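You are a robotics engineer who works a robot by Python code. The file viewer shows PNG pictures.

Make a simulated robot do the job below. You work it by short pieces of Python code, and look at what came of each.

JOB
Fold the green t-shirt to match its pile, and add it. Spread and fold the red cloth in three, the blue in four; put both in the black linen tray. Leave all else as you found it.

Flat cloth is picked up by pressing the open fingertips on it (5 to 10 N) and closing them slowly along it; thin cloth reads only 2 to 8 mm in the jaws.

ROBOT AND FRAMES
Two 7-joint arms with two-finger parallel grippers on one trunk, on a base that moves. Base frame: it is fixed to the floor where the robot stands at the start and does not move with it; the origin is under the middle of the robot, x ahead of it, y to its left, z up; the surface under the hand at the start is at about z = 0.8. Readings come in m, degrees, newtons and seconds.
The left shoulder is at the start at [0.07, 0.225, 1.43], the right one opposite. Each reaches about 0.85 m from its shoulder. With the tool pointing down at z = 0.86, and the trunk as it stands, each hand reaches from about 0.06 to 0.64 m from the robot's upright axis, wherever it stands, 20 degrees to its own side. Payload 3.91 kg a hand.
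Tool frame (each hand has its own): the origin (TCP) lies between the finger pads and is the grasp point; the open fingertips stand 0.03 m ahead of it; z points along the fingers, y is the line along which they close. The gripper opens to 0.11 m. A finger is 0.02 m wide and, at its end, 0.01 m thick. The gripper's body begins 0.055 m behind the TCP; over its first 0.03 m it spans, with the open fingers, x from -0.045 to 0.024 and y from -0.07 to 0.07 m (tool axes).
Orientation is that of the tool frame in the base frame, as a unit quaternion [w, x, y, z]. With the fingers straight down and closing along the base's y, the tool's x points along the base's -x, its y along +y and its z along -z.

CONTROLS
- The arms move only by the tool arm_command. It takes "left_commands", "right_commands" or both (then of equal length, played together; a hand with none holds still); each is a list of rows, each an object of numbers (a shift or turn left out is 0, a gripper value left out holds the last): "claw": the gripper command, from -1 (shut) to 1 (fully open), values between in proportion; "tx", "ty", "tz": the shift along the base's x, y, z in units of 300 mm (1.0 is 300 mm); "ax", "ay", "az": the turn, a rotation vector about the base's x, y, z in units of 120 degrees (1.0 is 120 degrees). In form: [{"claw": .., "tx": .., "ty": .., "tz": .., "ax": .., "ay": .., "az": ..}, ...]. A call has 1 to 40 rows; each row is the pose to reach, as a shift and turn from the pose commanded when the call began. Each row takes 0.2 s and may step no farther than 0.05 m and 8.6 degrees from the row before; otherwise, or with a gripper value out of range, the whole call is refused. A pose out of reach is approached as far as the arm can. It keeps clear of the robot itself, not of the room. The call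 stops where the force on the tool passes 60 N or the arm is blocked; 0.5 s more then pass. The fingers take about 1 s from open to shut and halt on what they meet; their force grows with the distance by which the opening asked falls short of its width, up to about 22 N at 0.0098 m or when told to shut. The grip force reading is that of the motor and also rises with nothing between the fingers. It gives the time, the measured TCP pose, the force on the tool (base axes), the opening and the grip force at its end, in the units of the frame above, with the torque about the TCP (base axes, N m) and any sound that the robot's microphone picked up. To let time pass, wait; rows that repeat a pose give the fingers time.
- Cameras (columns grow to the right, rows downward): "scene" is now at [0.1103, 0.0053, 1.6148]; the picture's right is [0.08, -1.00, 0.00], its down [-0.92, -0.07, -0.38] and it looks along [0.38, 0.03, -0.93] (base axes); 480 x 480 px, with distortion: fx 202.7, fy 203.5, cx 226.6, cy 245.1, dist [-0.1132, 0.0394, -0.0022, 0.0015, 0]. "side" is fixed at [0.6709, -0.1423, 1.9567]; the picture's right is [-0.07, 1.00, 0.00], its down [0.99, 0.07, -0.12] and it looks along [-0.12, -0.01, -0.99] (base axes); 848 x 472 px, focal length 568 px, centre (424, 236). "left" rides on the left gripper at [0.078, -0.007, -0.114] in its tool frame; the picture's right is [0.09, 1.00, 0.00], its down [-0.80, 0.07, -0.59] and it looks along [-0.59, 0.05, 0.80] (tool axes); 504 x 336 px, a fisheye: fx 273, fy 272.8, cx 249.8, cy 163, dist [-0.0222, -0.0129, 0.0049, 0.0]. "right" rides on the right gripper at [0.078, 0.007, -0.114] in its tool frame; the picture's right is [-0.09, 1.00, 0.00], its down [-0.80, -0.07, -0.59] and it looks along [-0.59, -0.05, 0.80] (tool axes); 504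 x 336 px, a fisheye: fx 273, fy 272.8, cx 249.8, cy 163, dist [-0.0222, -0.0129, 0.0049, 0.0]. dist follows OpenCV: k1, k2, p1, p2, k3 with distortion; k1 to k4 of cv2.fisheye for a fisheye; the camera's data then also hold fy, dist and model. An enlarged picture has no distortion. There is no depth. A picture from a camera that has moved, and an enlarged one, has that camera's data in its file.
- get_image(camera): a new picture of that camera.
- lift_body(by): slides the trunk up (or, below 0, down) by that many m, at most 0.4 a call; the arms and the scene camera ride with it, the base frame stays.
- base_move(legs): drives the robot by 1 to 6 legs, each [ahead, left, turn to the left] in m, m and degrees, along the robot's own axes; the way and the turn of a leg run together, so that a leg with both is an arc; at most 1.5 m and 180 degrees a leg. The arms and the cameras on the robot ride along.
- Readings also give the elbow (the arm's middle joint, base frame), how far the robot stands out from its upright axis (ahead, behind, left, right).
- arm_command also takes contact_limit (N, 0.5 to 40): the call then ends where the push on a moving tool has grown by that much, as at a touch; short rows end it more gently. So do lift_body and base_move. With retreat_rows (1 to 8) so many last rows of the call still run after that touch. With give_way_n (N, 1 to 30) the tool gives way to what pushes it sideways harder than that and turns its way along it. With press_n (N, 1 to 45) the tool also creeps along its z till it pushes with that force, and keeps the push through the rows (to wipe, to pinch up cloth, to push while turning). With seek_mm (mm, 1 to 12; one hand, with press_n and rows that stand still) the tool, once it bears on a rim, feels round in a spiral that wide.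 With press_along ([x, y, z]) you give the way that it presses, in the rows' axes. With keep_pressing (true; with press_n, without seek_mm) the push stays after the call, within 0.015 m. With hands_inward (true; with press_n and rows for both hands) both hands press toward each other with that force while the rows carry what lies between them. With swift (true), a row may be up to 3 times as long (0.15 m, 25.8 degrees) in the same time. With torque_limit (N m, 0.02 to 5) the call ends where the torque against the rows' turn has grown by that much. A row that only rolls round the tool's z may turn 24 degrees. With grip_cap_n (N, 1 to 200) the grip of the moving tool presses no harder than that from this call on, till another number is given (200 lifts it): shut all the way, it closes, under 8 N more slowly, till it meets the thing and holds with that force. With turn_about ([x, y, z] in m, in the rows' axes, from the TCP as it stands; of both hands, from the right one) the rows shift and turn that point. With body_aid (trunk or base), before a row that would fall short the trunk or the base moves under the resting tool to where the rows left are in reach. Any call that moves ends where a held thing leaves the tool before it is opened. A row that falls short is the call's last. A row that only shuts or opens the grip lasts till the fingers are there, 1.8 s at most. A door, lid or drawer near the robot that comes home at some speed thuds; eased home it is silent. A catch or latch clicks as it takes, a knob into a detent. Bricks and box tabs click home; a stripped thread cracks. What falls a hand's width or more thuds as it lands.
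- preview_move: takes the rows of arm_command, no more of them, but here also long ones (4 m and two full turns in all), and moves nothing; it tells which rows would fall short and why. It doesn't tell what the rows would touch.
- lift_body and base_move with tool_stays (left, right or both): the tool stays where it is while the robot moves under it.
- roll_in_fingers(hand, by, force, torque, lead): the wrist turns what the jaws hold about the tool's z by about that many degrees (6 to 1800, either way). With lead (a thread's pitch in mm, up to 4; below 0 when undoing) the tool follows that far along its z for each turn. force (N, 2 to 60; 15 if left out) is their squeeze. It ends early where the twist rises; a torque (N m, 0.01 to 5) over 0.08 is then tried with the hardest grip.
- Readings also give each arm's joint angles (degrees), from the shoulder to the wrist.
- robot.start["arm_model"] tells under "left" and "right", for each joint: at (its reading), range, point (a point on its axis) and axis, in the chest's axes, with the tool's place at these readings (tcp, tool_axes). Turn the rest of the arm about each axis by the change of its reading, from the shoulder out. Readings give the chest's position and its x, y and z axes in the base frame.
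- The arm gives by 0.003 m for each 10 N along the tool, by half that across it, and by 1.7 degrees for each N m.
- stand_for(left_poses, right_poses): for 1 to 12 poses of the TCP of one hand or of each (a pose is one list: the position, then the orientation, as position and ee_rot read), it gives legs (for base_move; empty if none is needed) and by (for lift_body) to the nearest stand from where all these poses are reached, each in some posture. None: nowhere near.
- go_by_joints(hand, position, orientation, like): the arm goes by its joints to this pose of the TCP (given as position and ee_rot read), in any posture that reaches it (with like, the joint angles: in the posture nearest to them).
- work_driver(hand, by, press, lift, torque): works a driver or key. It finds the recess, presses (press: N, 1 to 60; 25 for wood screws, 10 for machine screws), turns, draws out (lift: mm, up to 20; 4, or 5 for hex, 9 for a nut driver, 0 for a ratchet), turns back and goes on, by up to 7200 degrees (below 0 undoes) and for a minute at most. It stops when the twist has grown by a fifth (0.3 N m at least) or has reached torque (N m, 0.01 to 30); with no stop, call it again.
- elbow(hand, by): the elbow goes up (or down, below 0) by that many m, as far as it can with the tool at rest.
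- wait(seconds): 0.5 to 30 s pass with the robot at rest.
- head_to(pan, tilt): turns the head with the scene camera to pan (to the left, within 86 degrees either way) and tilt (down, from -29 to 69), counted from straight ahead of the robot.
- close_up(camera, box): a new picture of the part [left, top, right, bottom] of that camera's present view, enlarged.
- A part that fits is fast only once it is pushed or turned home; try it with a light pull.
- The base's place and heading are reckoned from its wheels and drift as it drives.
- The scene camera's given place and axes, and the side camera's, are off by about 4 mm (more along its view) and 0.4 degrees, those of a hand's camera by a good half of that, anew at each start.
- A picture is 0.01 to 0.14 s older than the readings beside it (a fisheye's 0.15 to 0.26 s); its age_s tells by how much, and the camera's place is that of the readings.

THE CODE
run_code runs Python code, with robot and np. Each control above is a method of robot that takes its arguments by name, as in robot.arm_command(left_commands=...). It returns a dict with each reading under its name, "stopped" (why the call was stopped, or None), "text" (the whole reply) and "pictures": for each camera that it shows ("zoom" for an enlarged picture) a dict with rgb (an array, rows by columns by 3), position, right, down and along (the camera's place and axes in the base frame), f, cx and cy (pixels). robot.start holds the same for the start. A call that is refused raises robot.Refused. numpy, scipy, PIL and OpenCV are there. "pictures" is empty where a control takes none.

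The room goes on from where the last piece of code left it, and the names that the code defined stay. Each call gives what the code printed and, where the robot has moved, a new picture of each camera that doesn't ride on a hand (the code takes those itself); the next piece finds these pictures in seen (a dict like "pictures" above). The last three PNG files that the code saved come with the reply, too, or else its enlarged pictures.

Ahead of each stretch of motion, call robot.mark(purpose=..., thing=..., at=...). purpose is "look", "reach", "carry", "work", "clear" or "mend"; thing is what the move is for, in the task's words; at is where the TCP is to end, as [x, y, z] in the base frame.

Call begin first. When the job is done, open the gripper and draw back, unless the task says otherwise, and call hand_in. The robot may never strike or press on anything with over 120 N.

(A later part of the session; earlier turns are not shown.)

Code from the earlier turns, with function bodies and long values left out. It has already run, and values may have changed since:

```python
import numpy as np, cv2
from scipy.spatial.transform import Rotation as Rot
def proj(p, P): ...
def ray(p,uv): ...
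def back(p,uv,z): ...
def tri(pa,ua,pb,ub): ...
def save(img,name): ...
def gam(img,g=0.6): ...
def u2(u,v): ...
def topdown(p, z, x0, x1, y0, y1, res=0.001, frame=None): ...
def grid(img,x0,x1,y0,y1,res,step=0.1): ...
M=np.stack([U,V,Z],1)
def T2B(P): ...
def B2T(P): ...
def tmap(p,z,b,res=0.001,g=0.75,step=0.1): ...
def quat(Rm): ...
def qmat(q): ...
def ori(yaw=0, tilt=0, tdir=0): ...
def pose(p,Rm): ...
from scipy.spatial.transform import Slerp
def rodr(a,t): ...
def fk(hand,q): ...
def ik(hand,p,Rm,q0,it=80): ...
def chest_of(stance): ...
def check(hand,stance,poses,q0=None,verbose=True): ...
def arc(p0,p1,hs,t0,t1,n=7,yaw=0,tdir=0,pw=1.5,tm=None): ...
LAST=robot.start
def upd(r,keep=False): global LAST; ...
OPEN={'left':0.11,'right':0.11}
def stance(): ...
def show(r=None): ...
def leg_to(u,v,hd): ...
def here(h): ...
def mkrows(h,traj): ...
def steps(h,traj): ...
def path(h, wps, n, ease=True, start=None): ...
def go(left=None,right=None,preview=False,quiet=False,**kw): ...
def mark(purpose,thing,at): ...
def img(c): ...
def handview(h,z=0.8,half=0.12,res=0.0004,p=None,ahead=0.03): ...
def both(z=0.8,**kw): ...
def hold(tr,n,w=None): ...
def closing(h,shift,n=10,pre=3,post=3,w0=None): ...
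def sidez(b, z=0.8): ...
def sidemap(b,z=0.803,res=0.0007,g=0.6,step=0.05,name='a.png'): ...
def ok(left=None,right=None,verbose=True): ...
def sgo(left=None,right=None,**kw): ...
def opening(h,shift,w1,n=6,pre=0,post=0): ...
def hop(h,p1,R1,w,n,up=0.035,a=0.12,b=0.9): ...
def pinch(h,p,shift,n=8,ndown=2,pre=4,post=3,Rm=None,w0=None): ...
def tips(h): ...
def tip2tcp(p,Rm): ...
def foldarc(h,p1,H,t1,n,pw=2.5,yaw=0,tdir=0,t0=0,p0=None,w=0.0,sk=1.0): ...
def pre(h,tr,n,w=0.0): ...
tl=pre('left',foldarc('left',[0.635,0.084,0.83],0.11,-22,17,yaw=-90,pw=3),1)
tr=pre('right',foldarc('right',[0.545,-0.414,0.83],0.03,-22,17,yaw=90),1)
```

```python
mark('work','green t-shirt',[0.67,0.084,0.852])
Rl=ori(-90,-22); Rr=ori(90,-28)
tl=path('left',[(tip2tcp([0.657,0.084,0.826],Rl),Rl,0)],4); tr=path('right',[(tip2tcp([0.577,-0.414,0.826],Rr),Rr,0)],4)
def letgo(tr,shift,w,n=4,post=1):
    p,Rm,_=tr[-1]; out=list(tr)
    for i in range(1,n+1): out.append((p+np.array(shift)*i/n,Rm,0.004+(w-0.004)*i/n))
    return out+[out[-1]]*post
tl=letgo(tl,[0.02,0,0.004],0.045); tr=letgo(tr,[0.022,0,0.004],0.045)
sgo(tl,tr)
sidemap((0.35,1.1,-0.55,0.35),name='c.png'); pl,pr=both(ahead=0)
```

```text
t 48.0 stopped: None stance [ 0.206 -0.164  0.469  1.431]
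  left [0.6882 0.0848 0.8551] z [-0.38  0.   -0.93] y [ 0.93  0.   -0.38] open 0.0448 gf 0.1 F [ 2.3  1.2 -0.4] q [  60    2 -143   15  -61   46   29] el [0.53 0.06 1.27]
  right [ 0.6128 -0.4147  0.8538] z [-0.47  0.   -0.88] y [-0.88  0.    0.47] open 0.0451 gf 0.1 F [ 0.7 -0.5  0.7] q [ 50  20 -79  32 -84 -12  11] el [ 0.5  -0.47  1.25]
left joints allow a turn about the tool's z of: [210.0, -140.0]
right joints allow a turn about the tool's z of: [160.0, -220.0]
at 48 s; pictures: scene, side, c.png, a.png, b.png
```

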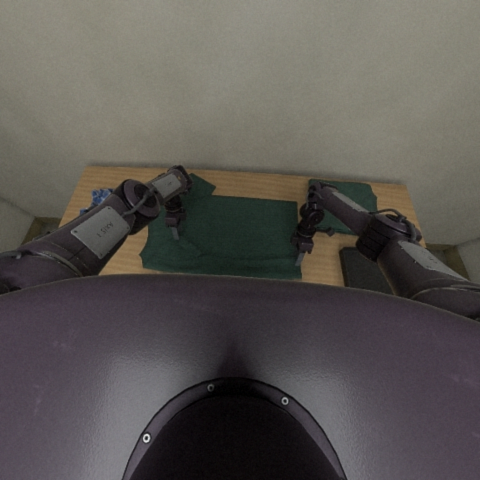

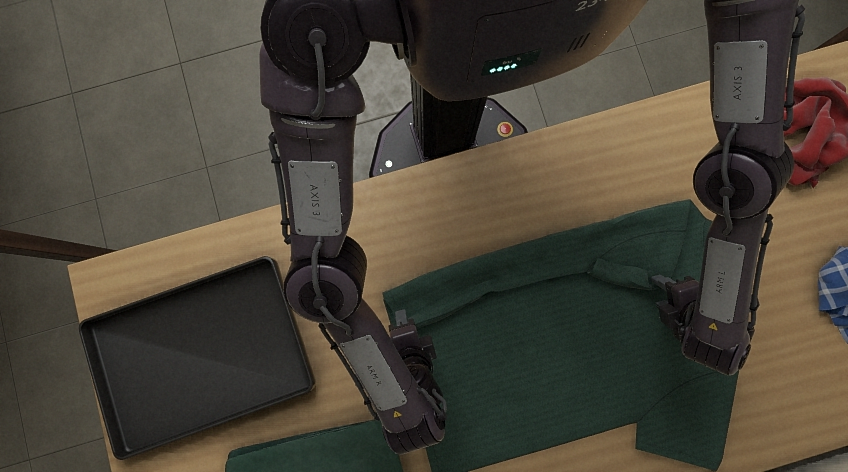

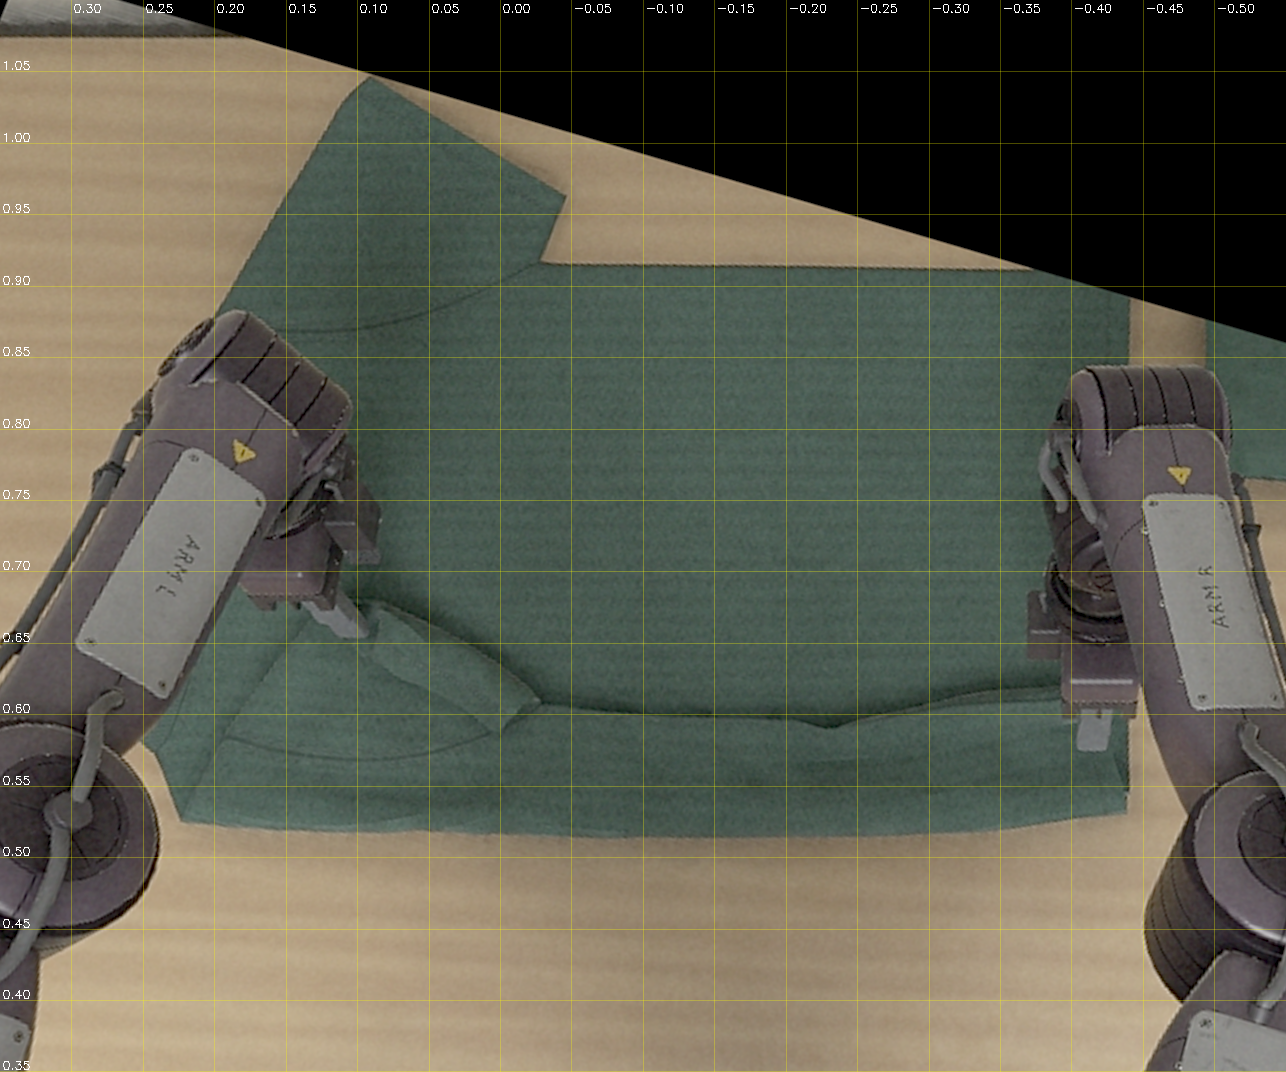

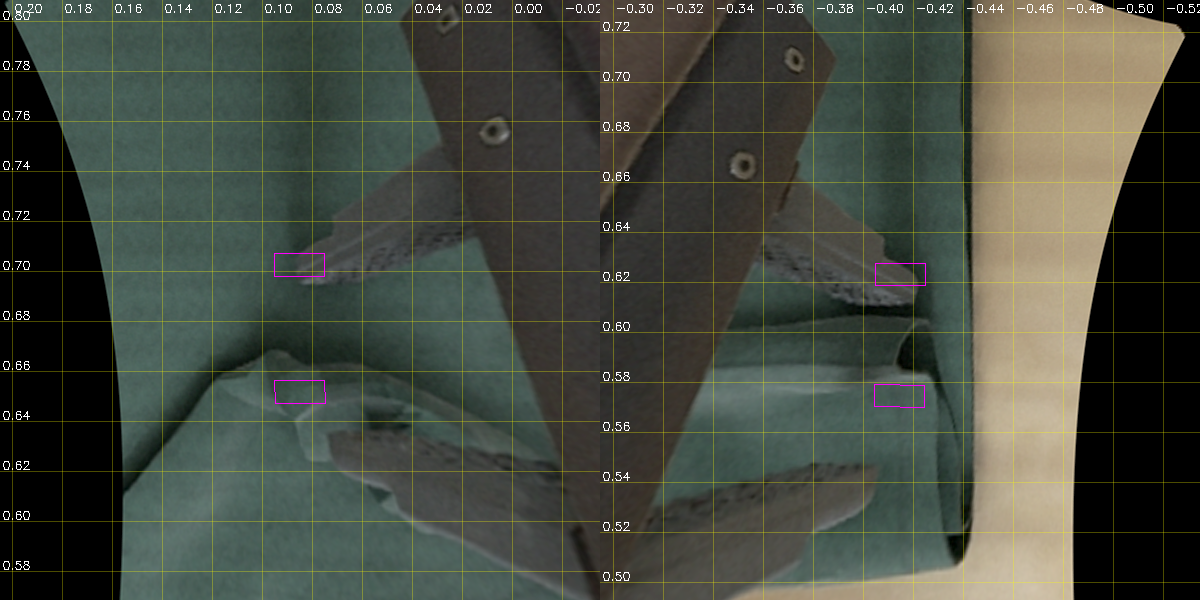

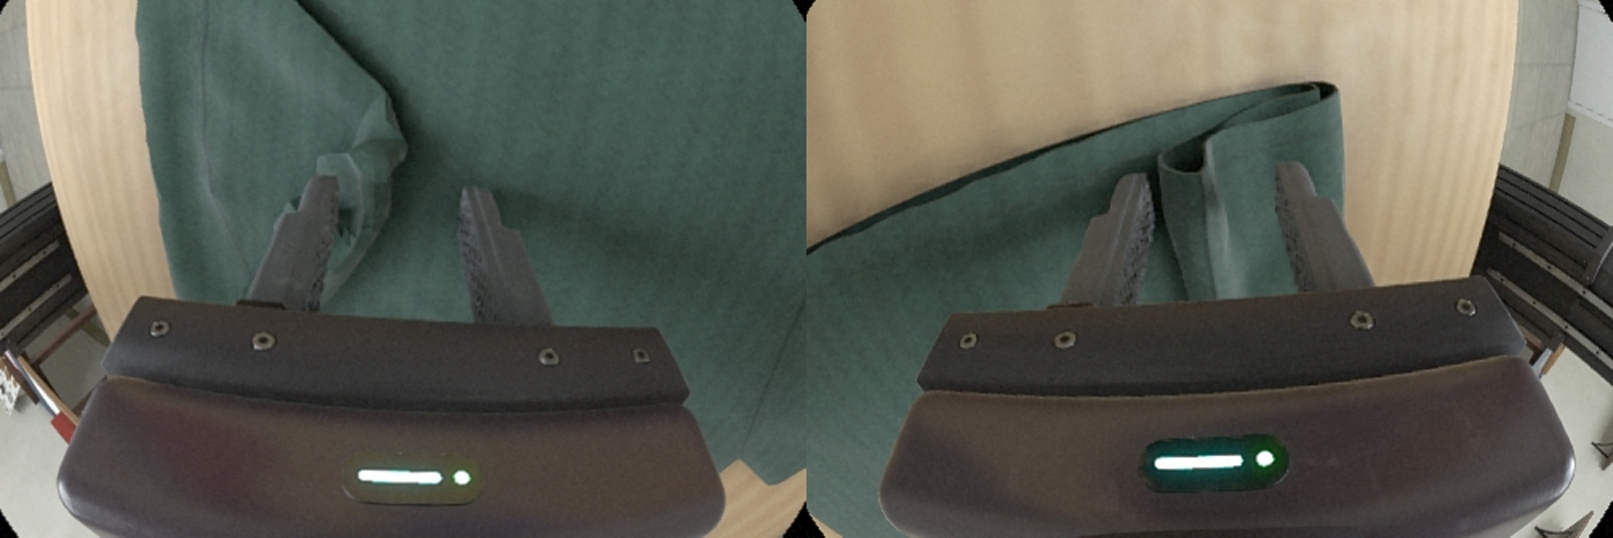

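```python
mark('work','green t-shirt',[0.75,0.075,0.87])
tl=path('left',[([0.655,0.075,0.858],ori(-90,-5),0.07),([0.652,0.07,0.843],ori(-90,0),0.07)],5)
tl+=path('left',[([0.70,0.066,0.841],None,None),([0.745,0.066,0.843],None,None),([0.755,0.07,0.90],ori(-90,8),0.05)],9,start=tl[-1])
tr=path('right',[([0.602,-0.41,0.858],ori(90,-8),0.06),([0.598,-0.405,0.848],ori(90,0),0.06)],5)
tr+=path('right',[([0.64,-0.405,0.845],None,None),([0.68,-0.405,0.844],None,None),([0.72,-0.41,0.90],ori(90,0),0.045)],9,start=tr[-1])
sgo(tl,tr)
sidemap((0.35,1.1,-0.55,0.35),name='c.png'); pl,pr=both(ahead=0)
```

```text
t 52.3 stopped: None stance [ 0.206 -0.164  0.469  1.431]
  left [0.755  0.07   0.8978] z [ 0.14 -0.   -0.99] y [0.99 0.   0.14] open 0.05 gf 0.1 F [ 0.1  0.2 -0.5] q [ 61  32 -94  61 -53 -16  24] el [0.5  0.21 1.3 ]
  right [ 0.7199 -0.4107  0.8976] z [-0.  0. -1.] y [-1.  0.  0.] open 0.0441 gf 0.1 F [ 0.8 -0.7 -0.7] q [ 51  35 -74  61 -66 -22  17] el [ 0.48 -0.54  1.27]
left joints allow a turn about the tool's z of: [230.0, -300.0]
right joints allow a turn about the tool's z of: [320.0, -230.0]
at 52 s; pictures: scene, side, c.png, a.png, b.png
```

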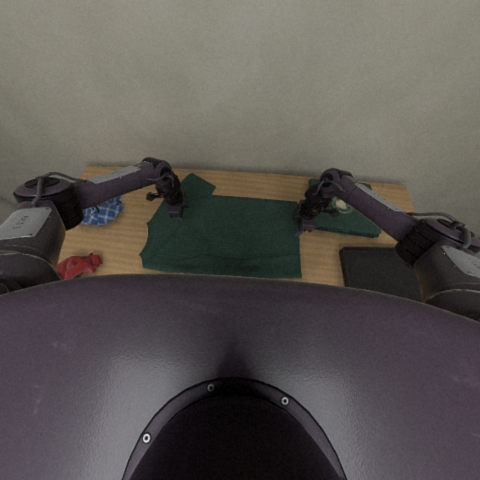

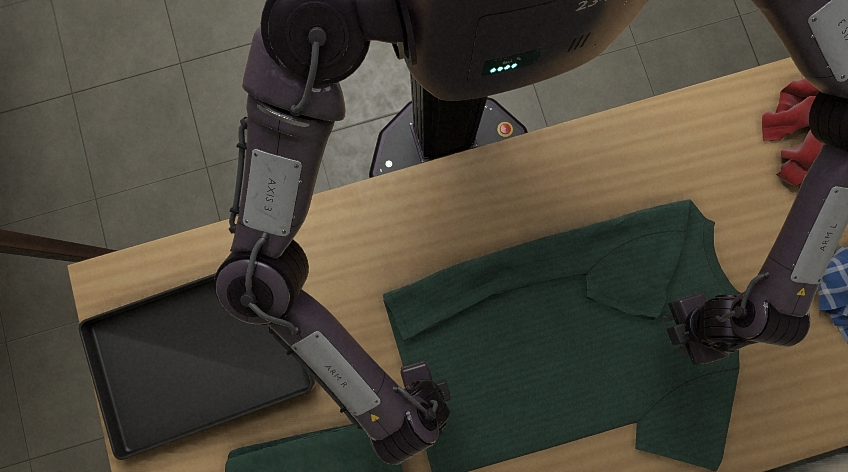

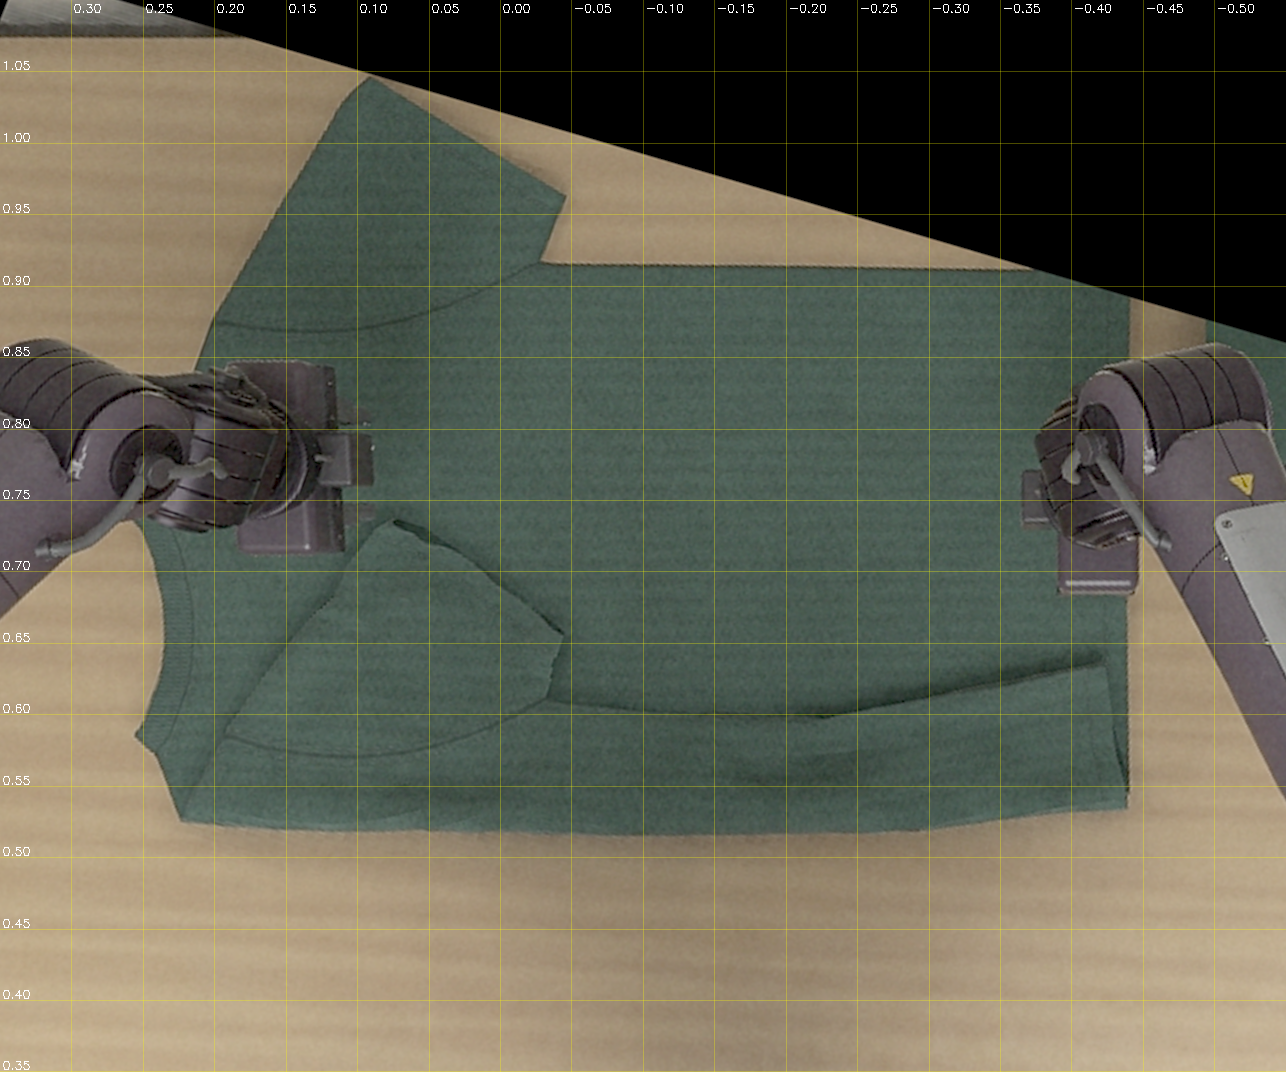

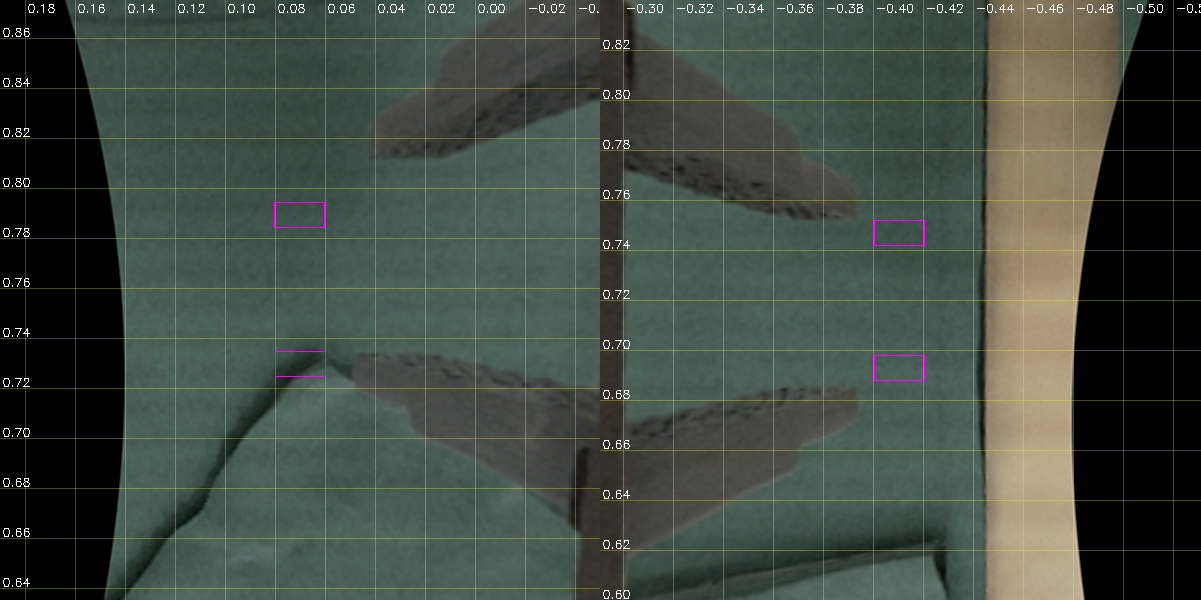

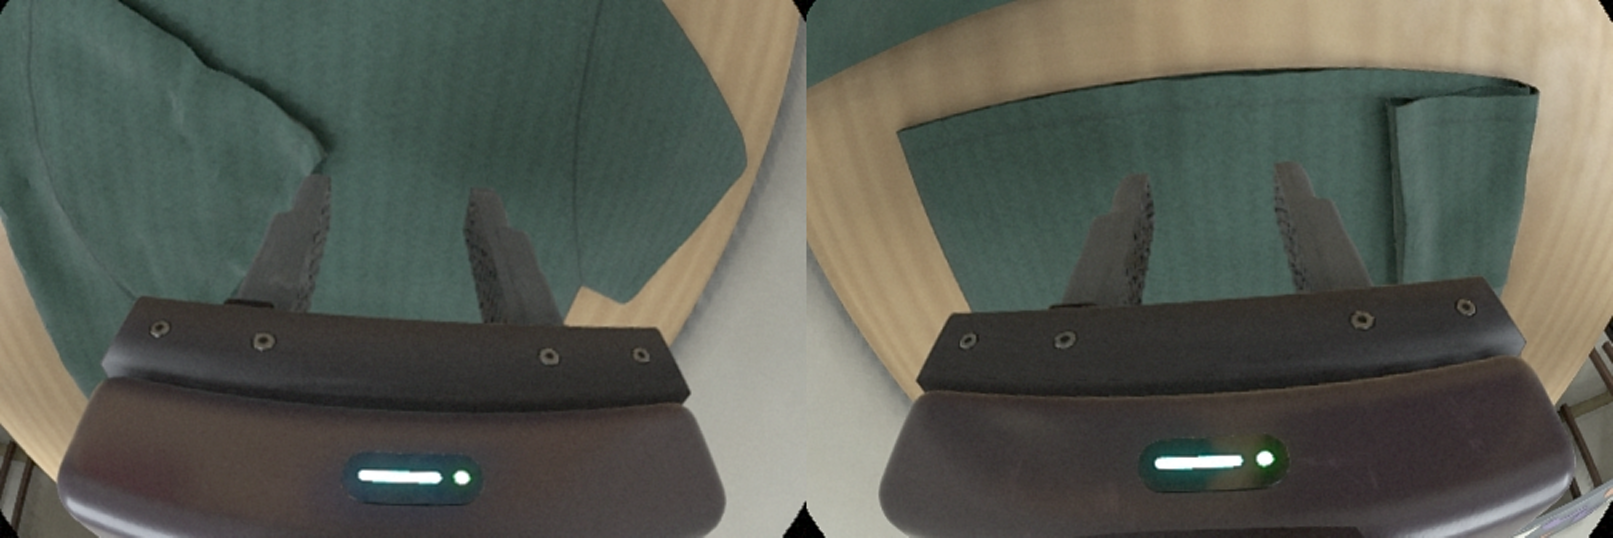

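```python
zc=robot.close_up(camera='side', box=[380,70,520,170])['pictures']['zoom']
save(cv2.resize(gam(zc['rgb'],0.45),None,fx=1.5,fy=1.5,interpolation=cv2.INTER_CUBIC),'a.png')
save(cv2.resize(gam(np.hstack([pl['rgb'],pr['rgb']]),0.55),None,fx=1.8,fy=1.8,interpolation=cv2.INTER_CUBIC),'b.png')
print(zc['f'],zc['cx'],zc['cy'])
for u,z in ((0.28,1.18),(0.29,1.2),(0.30,1.2),(0.30,1.24)):
    st=(u,-0.165,0,z); print(st)
    check('left',st,[([0.995,0.088,0.86],ori(-90)),([0.995,0.088,0.833],ori(-90))]+[(p,R_) for p,R_,_ in foldarc('left',[0.68,0.088,0.83],0.11,30,5,yaw=-90,pw=1,p0=[0.975,0.088,0.803])],[55,25,-70,50,-50,-30,20])
    check('right',st,[([0.88,-0.42,0.833],ori(90))]+[(p,R_) for p,R_,_ in foldarc('right',[0.76,-0.42,0.83],0.03,30,3,yaw=90,pw=1,p0=[0.865,-0.42,0.803])],LAST['right_joint angles'])
```

```text
2681.0 301.3 783.5
(0.28, -0.165, 0, 1.18)
left [0.995 0.088 0.86 ] err 0.000 [ 75   3   0   7  -7 -82 -86] elbow [0.64 0.08 1.12]
left [0.995 0.088 0.833] err 0.005 [ 76   2   1   5   0 -76 -93] elbow [0.64 0.07 1.1 ]
left [0.944 0.088 0.9  ] err 0.017 [  82   -5   32    6   80  -57 -169] elbow [0.65 0.04 1.16]
left [0.867 0.088 0.946] err 0.119 [  85   -5    9    6   81  -81 -169] elbow [0.65 0.04 1.2 ]
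left [0.773 0.088 0.954] err 0.685 [ 144   -5  -19    5   81 -111 -169] elbow [0.49 0.03 1.44]
left [0.696 0.088 0.919] err 0.262 [  75   -5  -23    5   81 -112 -169] elbow [0.64 0.03 1.12]
left [0.665 0.088 0.856] err 0.295 [  68   -5  -22    5   81 -112 -169] elbow [0.63 0.03 1.09]
right [ 0.88  -0.42   0.833] err 0.000 [ 82  29 -93  54 -81  -2  24] elbow [ 0.62 -0.52  1.14]
right [ 0.834 -0.42   0.865] err 0.000 [ 82  47 -88  86 -78 -12  38] elbow [ 0.56 -0.6   1.15]
right [ 0.776 -0.42   0.877] err 0.000 [ 79  61 -87 111 -72 -22  46] elbow [ 0.51 -0.64  1.15]
right [ 0.745 -0.42   0.856] err 0.000 [ 73  70 -90 122 -56 -36  41] elbow [ 0.46 -0.67  1.14]
(0.29, -0.165, 0, 1.2)
left [0.995 0.088 0.86 ] err 0.000 [ 73   5  -3   6 -24 -79 -71] elbow [0.65 0.09 1.14]
left [0.995 0.088 0.833] err 0.001 [ 71   2   1   7   0 -78 -93] elbow [0.65 0.07 1.12]
left [0.944 0.088 0.9  ] err 0.000 [  57    4   17   41  -81 -101  -24] elbow [0.62 0.09 1.05]
left [0.867 0.088 0.946] err 0.001 [  28    1    4   96    0 -112  -94] elbow [0.52 0.07 0.95]
left [0.773 0.088 0.954] err 0.006 [  10   -1    5  121    0 -112  -95] elbow [0.43 0.06 0.91]
left [0.696 0.088 0.919] err 0.000 [ -12   -5    7  137    0 -101  -98] elbow [0.32 0.04 0.9 ]
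left [0.665 0.088 0.856] err 0.002 [ -16   -5   -8  134   81  -81 -169] elbow [0.29 0.03 0.91]
right [ 0.88  -0.42   0.833] err 0.000 [ 78  31 -87  55 -81  -7  24] elbow [ 0.62 -0.53  1.14]
right [ 0.834 -0.42   0.865] err 0.000 [ 76  48 -83  87 -78 -15  37] elbow [ 0.57 -0.6   1.15]
right [ 0.776 -0.42   0.877] err 0.000 [ 72  62 -82 112 -71 -25  44] elbow [ 0.51 -0.65  1.15]
right [ 0.745 -0.42   0.856] err 0.000 [ 65  71 -86 123 -53 -38  38] elbow [ 0.46 -0.67  1.15]
(0.3, -0.165, 0, 1.2)
left [0.995 0.088 0.86 ] err 0.000 [ 74   7  -7   5 -40 -76 -56] elbow [0.66 0.09 1.14]
left [0.995 0.088 0.833] err 0.000 [ 71   6  -5   6 -30 -75 -65] elbow [0.66 0.09 1.12]
left [0.944 0.088 0.9  ] err 0.000 [  54    1   24   47  -81 -108  -26] elbow [0.62 0.07 1.04]
left [0.867 0.088 0.946] err 0.004 [  26    1    4   98    0 -112  -94] elbow [0.52 0.07 0.94]
left [0.773 0.088 0.954] err 0.008 [   8   -1    5  124    0 -112  -95] elbow [0.43 0.06 0.91]
left [0.696 0.088 0.919] err 0.000 [ -14   -5    7  139    1 -101  -99] elbow [0.32 0.04 0.91]
left [0.665 0.088 0.856] err 0.003 [ -18   -5   -8  136   81  -80 -169] elbow [0.29 0.03 0.91]
right [ 0.88  -0.42   0.833] err 0.000 [ 77  33 -88  60 -81  -7  26] elbow [ 0.62 -0.54  1.14]
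right [ 0.834 -0.42   0.865] err 0.000 [ 76  49 -84  90 -78 -16  38] elbow [ 0.57 -0.61  1.15]
right [ 0.776 -0.42   0.877] err 0.000 [ 72  63 -83 114 -71 -26  45] elbow [ 0.51 -0.65  1.16]
right [ 0.745 -0.42   0.856] err 0.000 [ 65  72 -87 124 -52 -39  38] elbow [ 0.47 -0.67  1.15]
(0.3, -0.165, 0, 1.24)
left [0.995 0.088 0.86 ] err 0.000 [ 70   5  -4   6 -23 -75 -72] elbow [0.66 0.09 1.16]
left [0.995 0.088 0.833] err 0.003 [ 68   2   1   5   0 -73 -93] elbow [0.65 0.07 1.14]
left [0.944 0.088 0.9  ] err 0.000 [ 54   9   6  41 -81 -88 -19] elbow [0.62 0.11 1.08]
left [0.867 0.088 0.946] err 0.000 [  25   -5   13   95  -25 -108  -78] elbow [0.51 0.04 0.98]
left [0.773 0.088 0.954] err 0.000 [   5   -5    9  121   -9 -108  -91] elbow [0.41 0.04 0.94]
left [0.696 0.088 0.919] err 0.000 [ -19   -5    6  135    4  -93 -102] elbow [0.29 0.04 0.95]
left [0.665 0.088 0.856] err 0.000 [-33  -5  14 133 -29 -69 -74] elbow [0.22 0.04 0.98]
right [ 0.88  -0.42   0.833] err 0.000 [ 68  30 -75  53 -81 -17  19] elbow [ 0.62 -0.53  1.14]
right [ 0.834 -0.42   0.865] err 0.000 [ 62  47 -70  86 -78 -24  32] elbow [ 0.56 -0.6   1.14]
right [ 0.776 -0.42   0.877] err 0.000 [ 55  61 -69 110 -69 -32  38] elbow [ 0.5  -0.64  1.15]
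right [ 0.745 -0.42   0.856] err 0.000 [ 45  70 -74 120 -44 -43  27] elbow [ 0.46 -0.67  1.16]
at 52 s; pictures: a.png, b.png
```

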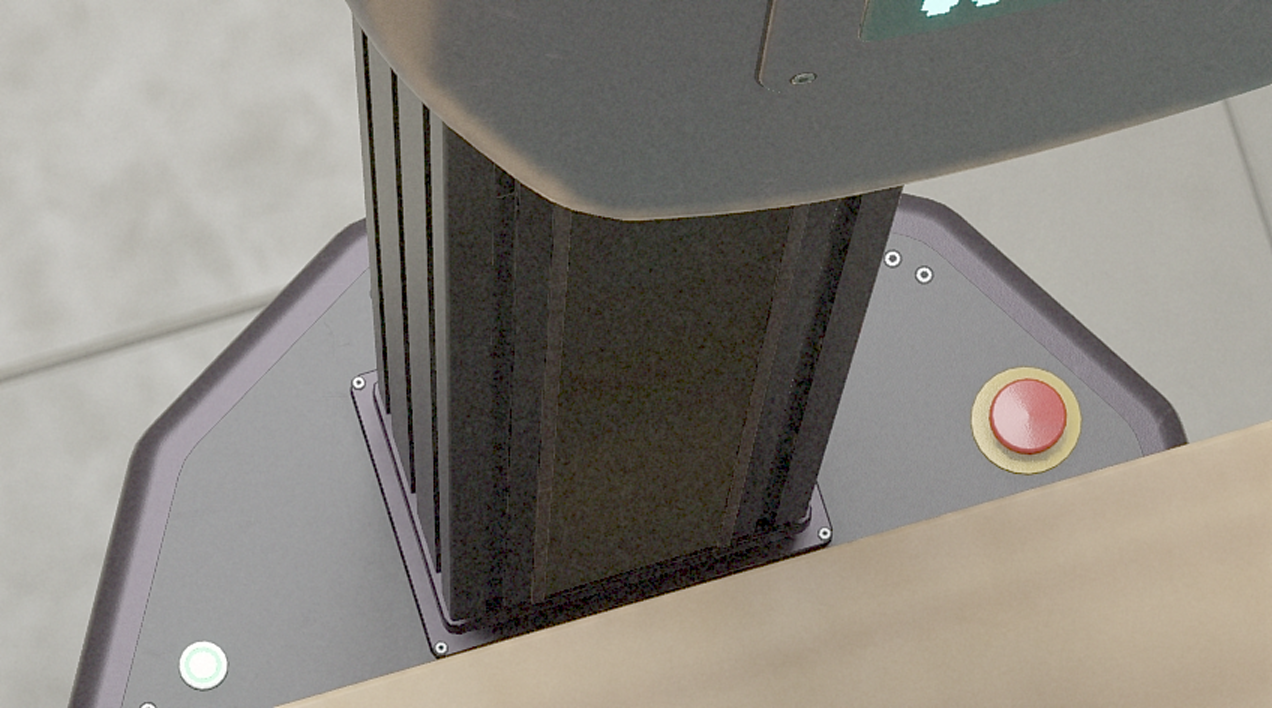

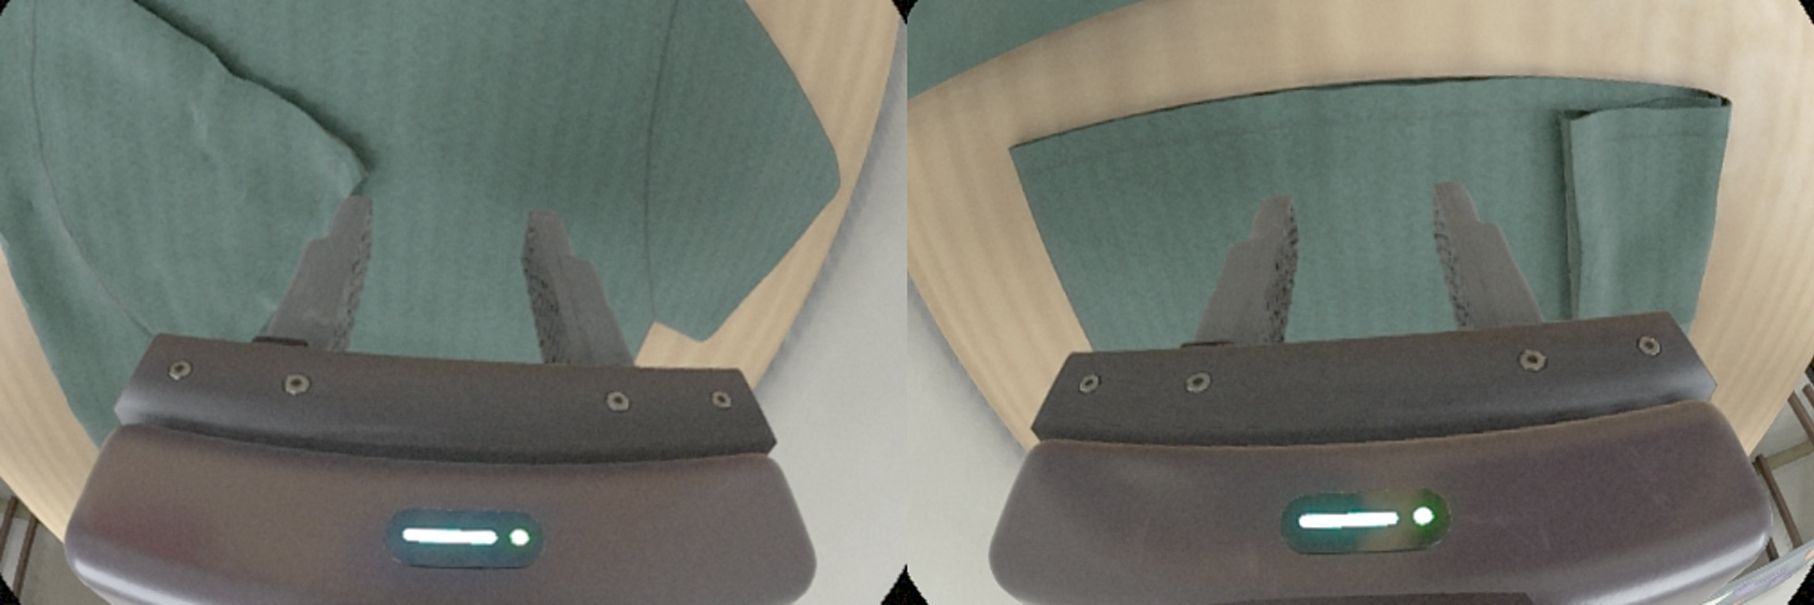

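```python
for z in (0.15,0.2,0.25,0.3,0.35):
    a=B2T(back(zc,(452/1.5,618/1.5),z)); b_=B2T(back(zc,(811/1.5,510/1.5),z)); print(z,a,b_,(a[1]+b_[1])/2)
for z in (1.1,1.15,1.2,1.25):
    print(z,B2T(back(zc,(600/1.5,218/1.5),z)))
s=seen['side']
for z in (1.1,1.15,1.2,1.25):
    a=B2T(back(s,(445,99),z)); b_=B2T(back(s,(590,62),z)); print(z,a,b_,(a[1]+b_[1])/2)
print(B2T(back(pl,(840/1.8,180/1.8),0.803)),B2T(back(pr,((1010-907)/1.8,148/1.8),0.803)))
print(B2T(back(pl,(851/1.8,190/1.8),0.8)))
```

```text
0.15 [ 0.1193 -0.2289  0.15  ] [ 0.117  -0.0553  0.15  ] -0.14206921307228604
0.2 [ 0.1321 -0.2326  0.2   ] [ 0.1299 -0.0638  0.2   ] -0.14822529958050118
0.25 [ 0.1449 -0.2364  0.25  ] [ 0.1427 -0.0724  0.25  ] -0.15438138608871627
0.3 [ 0.1577 -0.2401  0.3   ] [ 0.1555 -0.081   0.3   ] -0.16053747259693138
0.35 [ 0.1704 -0.2439  0.35  ] [ 0.1684 -0.0895  0.35  ] -0.1666935591051465
1.1 [ 0.2843 -0.2432  1.1   ]
1.15 [ 0.3016 -0.2503  1.15  ]
1.2 [ 0.3189 -0.2574  1.2   ]
1.25 [ 0.3362 -0.2645  1.25  ]
1.1 [ 0.2815 -0.2423  1.1   ] [ 0.2879 -0.0052  1.1   ] -0.12373624156586964
1.15 [ 0.299  -0.2494  1.15  ] [ 0.305  -0.0262  1.15  ] -0.13778882714975316
1.2 [ 0.3165 -0.2565  1.2   ] [ 0.3221 -0.0471  1.2   ] -0.15184141273363672
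1.25 [ 0.334  -0.2637  1.25  ] [ 0.3392 -0.0681  1.25  ] -0.16589399831752033
[1.0408 0.0878 0.803 ] [ 0.9    -0.4461  0.803 ]
[1.0654 0.0816 0.8   ]
at 52 s; pictures: none, as the robot has not moved
```

```python
mark('reach','green t-shirt',[0.985,0.088,0.833])
leg=leg_to(0.292,-0.16,-7); print(leg)
r=robot.base_move(legs=[leg]); upd(r); show()
r=robot.lift_body(by=-0.165,tool_stays='both'); upd(r); show(); print(r['text'][-400:])
```

```text
[0.08597609622932542, 0.008938152540111698, -7.468559088758195]
t 54.2 stopped: None stance [ 0.289 -0.156 -7.231  1.431]
  left [ 0.8668 -0.0017  0.8974] z [ 0.14 -0.02 -0.99] y [ 0.98 -0.13  0.14] open 0.05 gf 0.0 F [ 1.3 -0.   0.5] q [ 61  32 -94  62 -53 -16  24] el [0.63 0.17 1.3 ]
  right [ 0.7671 -0.4733  0.8975] z [-0.  0. -1.] y [-0.99  0.14  0.  ] open 0.0441 gf 0.1 F [ 0.4 -1.   1.2] q [ 51  35 -74  61 -66 -23  18] el [ 0.51 -0.57  1.27]
t 57.1 stopped: None stance [ 0.289 -0.156 -7.231  1.266]
  left [ 0.8662 -0.0018  0.8989] z [ 0.14 -0.01 -0.99] y [ 0.98 -0.13  0.14] open 0.05 gf 0.1 F [1.5 0.6 1.3] q [ 75  43 -86  83 -75 -16  38] el [0.64 0.21 1.21]
  right [ 0.7659 -0.4733  0.8991] z [ 0.  0. -1.] y [-0.99  0.14 -0.  ] open 0.0441 gf 0.1 F [ 1.4  0.  -0.5] q [ 71  46 -80  85 -84 -13  38] el [ 0.52 -0.62  1.2 ]
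pper_force: 0.1
right_joint angles: [70.8, 45.7, -80.3, 84.7, -84.2, -12.9, 37.8]
right_elbow: [0.698, -0.402, 1.196]
trunk travel left (down, up): [-0.761, 0.179]
robot x, y, heading: [0.325, -0.0465, 12.9]
stands out: [0.6, 0.26, 0.48, 0.5]
chest position: [0.333, -0.0492, 1.266]
chest axes: [[0.9747, 0.2235, -0.0047], [-0.2235, 0.9747, 0.0001], [0.0046, 0.0009, 1.0]]
head pan, tilt: [4.4, 67.6]
at 57 s; pictures: scene, side
```

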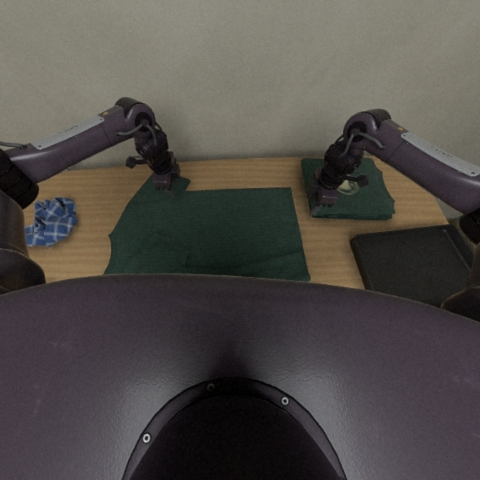

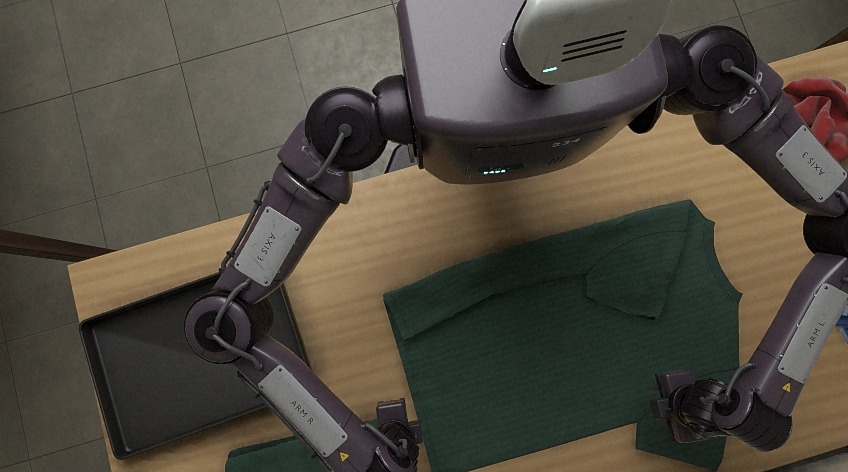

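```python
mark('reach','green t-shirt',[0.987,0.086,0.833])
tl=path('left',[([0.95,0.065,0.882],ori(-90,3),0.045),([0.987,0.086,0.853],ori(-90,0),0.045)],7)
tr=path('right',[([0.84,-0.435,0.882],ori(90,0),0.04),([0.874,-0.423,0.853],ori(90,0),0.04)],7)
sgo(tl,tr)
pl,pr=both(ahead=0)
```

```text
t 61.0 stopped: None stance [ 0.289 -0.156 -7.231  1.267]
  left [0.9886 0.0866 0.8518] z [ 0. -0. -1.] y [ 1. -0.  0.] open 0.0441 gf 0.0 F [ 1.5 -0.2  0.1] q [ 69  15 -17   3 -51 -62 -44] el [0.67 0.09 1.18]
  right [ 0.8758 -0.4234  0.8515] z [ 0.  0. -1.] y [-1.  0. -0.] open 0.0409 gf 0.1 F [ 1.3  0.7 -0.2] q [  81   17 -107   45  -69    8   24] el [ 0.61 -0.49  1.22]
left joints allow a turn about the tool's z of: [120.0, -210.0]
right joints allow a turn about the tool's z of: [170.0, -220.0]
at 61 s; pictures: scene, side, a.png, b.png
```

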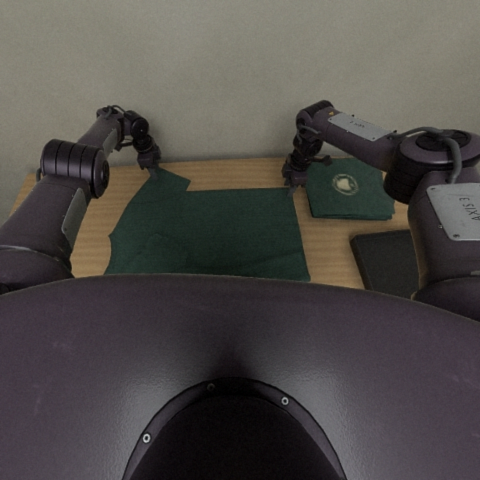

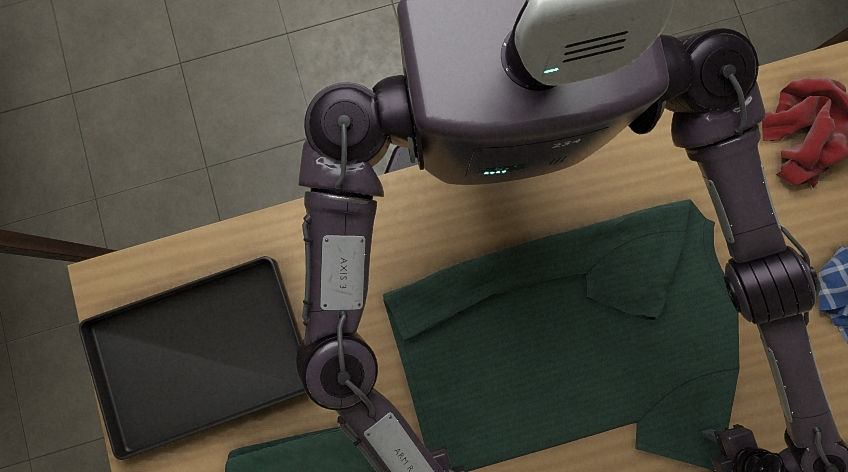

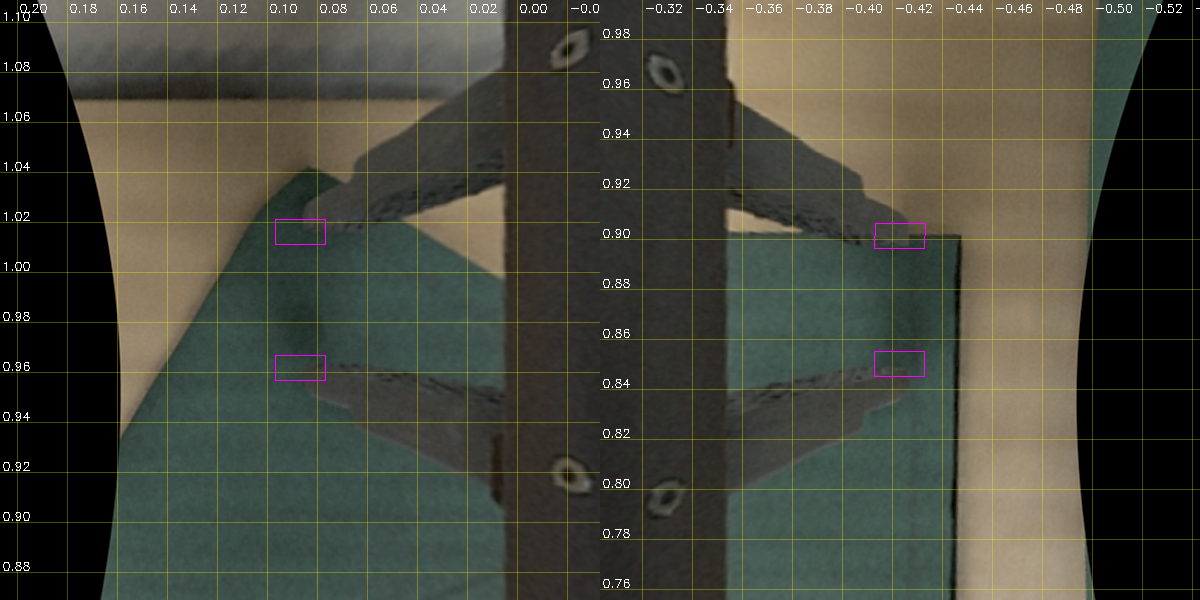

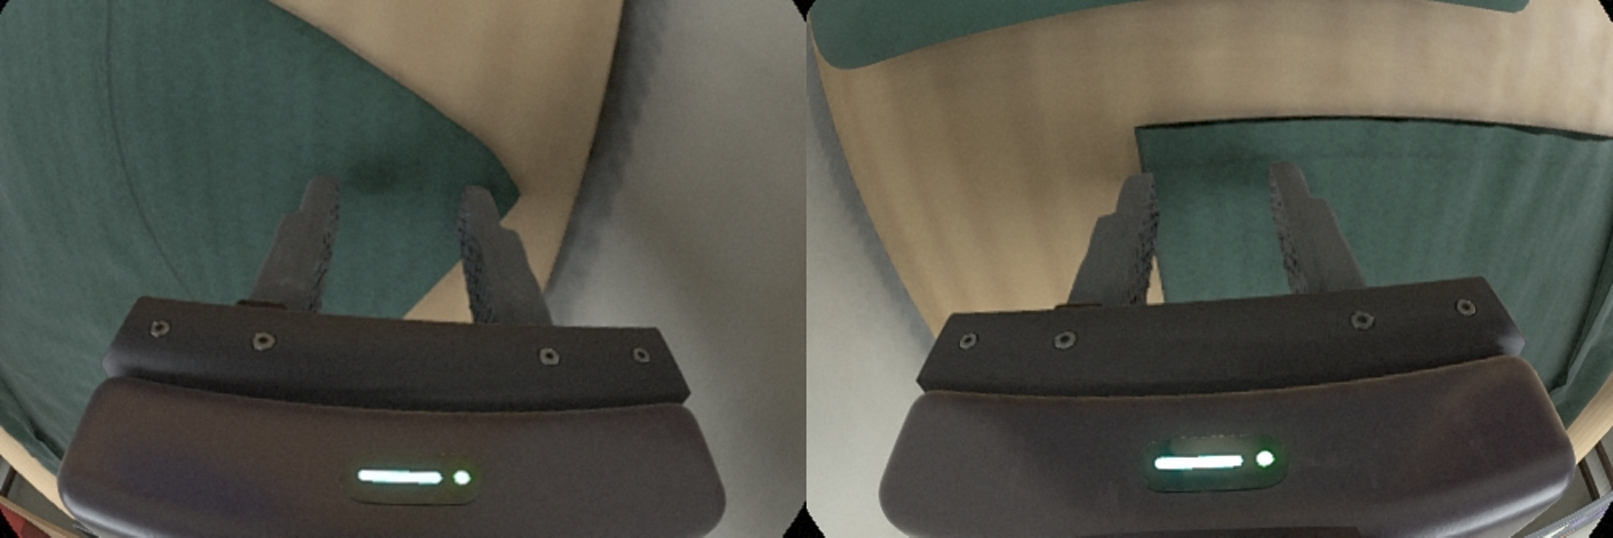

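```python
mark('work','green t-shirt',[0.963,0.086,0.833])
tl=pinch('left',[0.982,0.086,0.837],[-0.019,0,0],post=4); tr=pinch('right',[0.871,-0.427,0.837],[-0.017,0,0],post=4)
print(ok([(p-np.array([0,0,0.006]),R_,w) for p,R_,w in tl],tr))
sgo(tl,tr,press_n=7)
pl,pr=both(ahead=0)
```

```text
True
   left off the last row by 0.0051
   right off the last row by 0.0056
t 64.7 stopped: None stance [ 0.289 -0.156 -7.231  1.267]
  left [0.9654 0.0859 0.8325] z [ 0.  0. -1.] y [ 1. -0.  0.] open 0.0035 gf 22.2 F [ 3.9 -0.2  5.3] q [ 64  18 -26  13 -64 -55 -27] el [0.66 0.11 1.16]
  right [ 0.8569 -0.4269  0.8322] z [ 0.  0. -1.] y [-1. -0. -0.] open 0.0073 gf 2.8 F [ 1.7 -2.2  8.5] q [  79   20 -106   51  -67    4   26] el [ 0.6  -0.51  1.21]
left joints allow a turn about the tool's z of: [140.0, -330.0]
right joints allow a turn about the tool's z of: [170.0, -220.0]
at 65 s; pictures: scene, side, a.png, b.png
```

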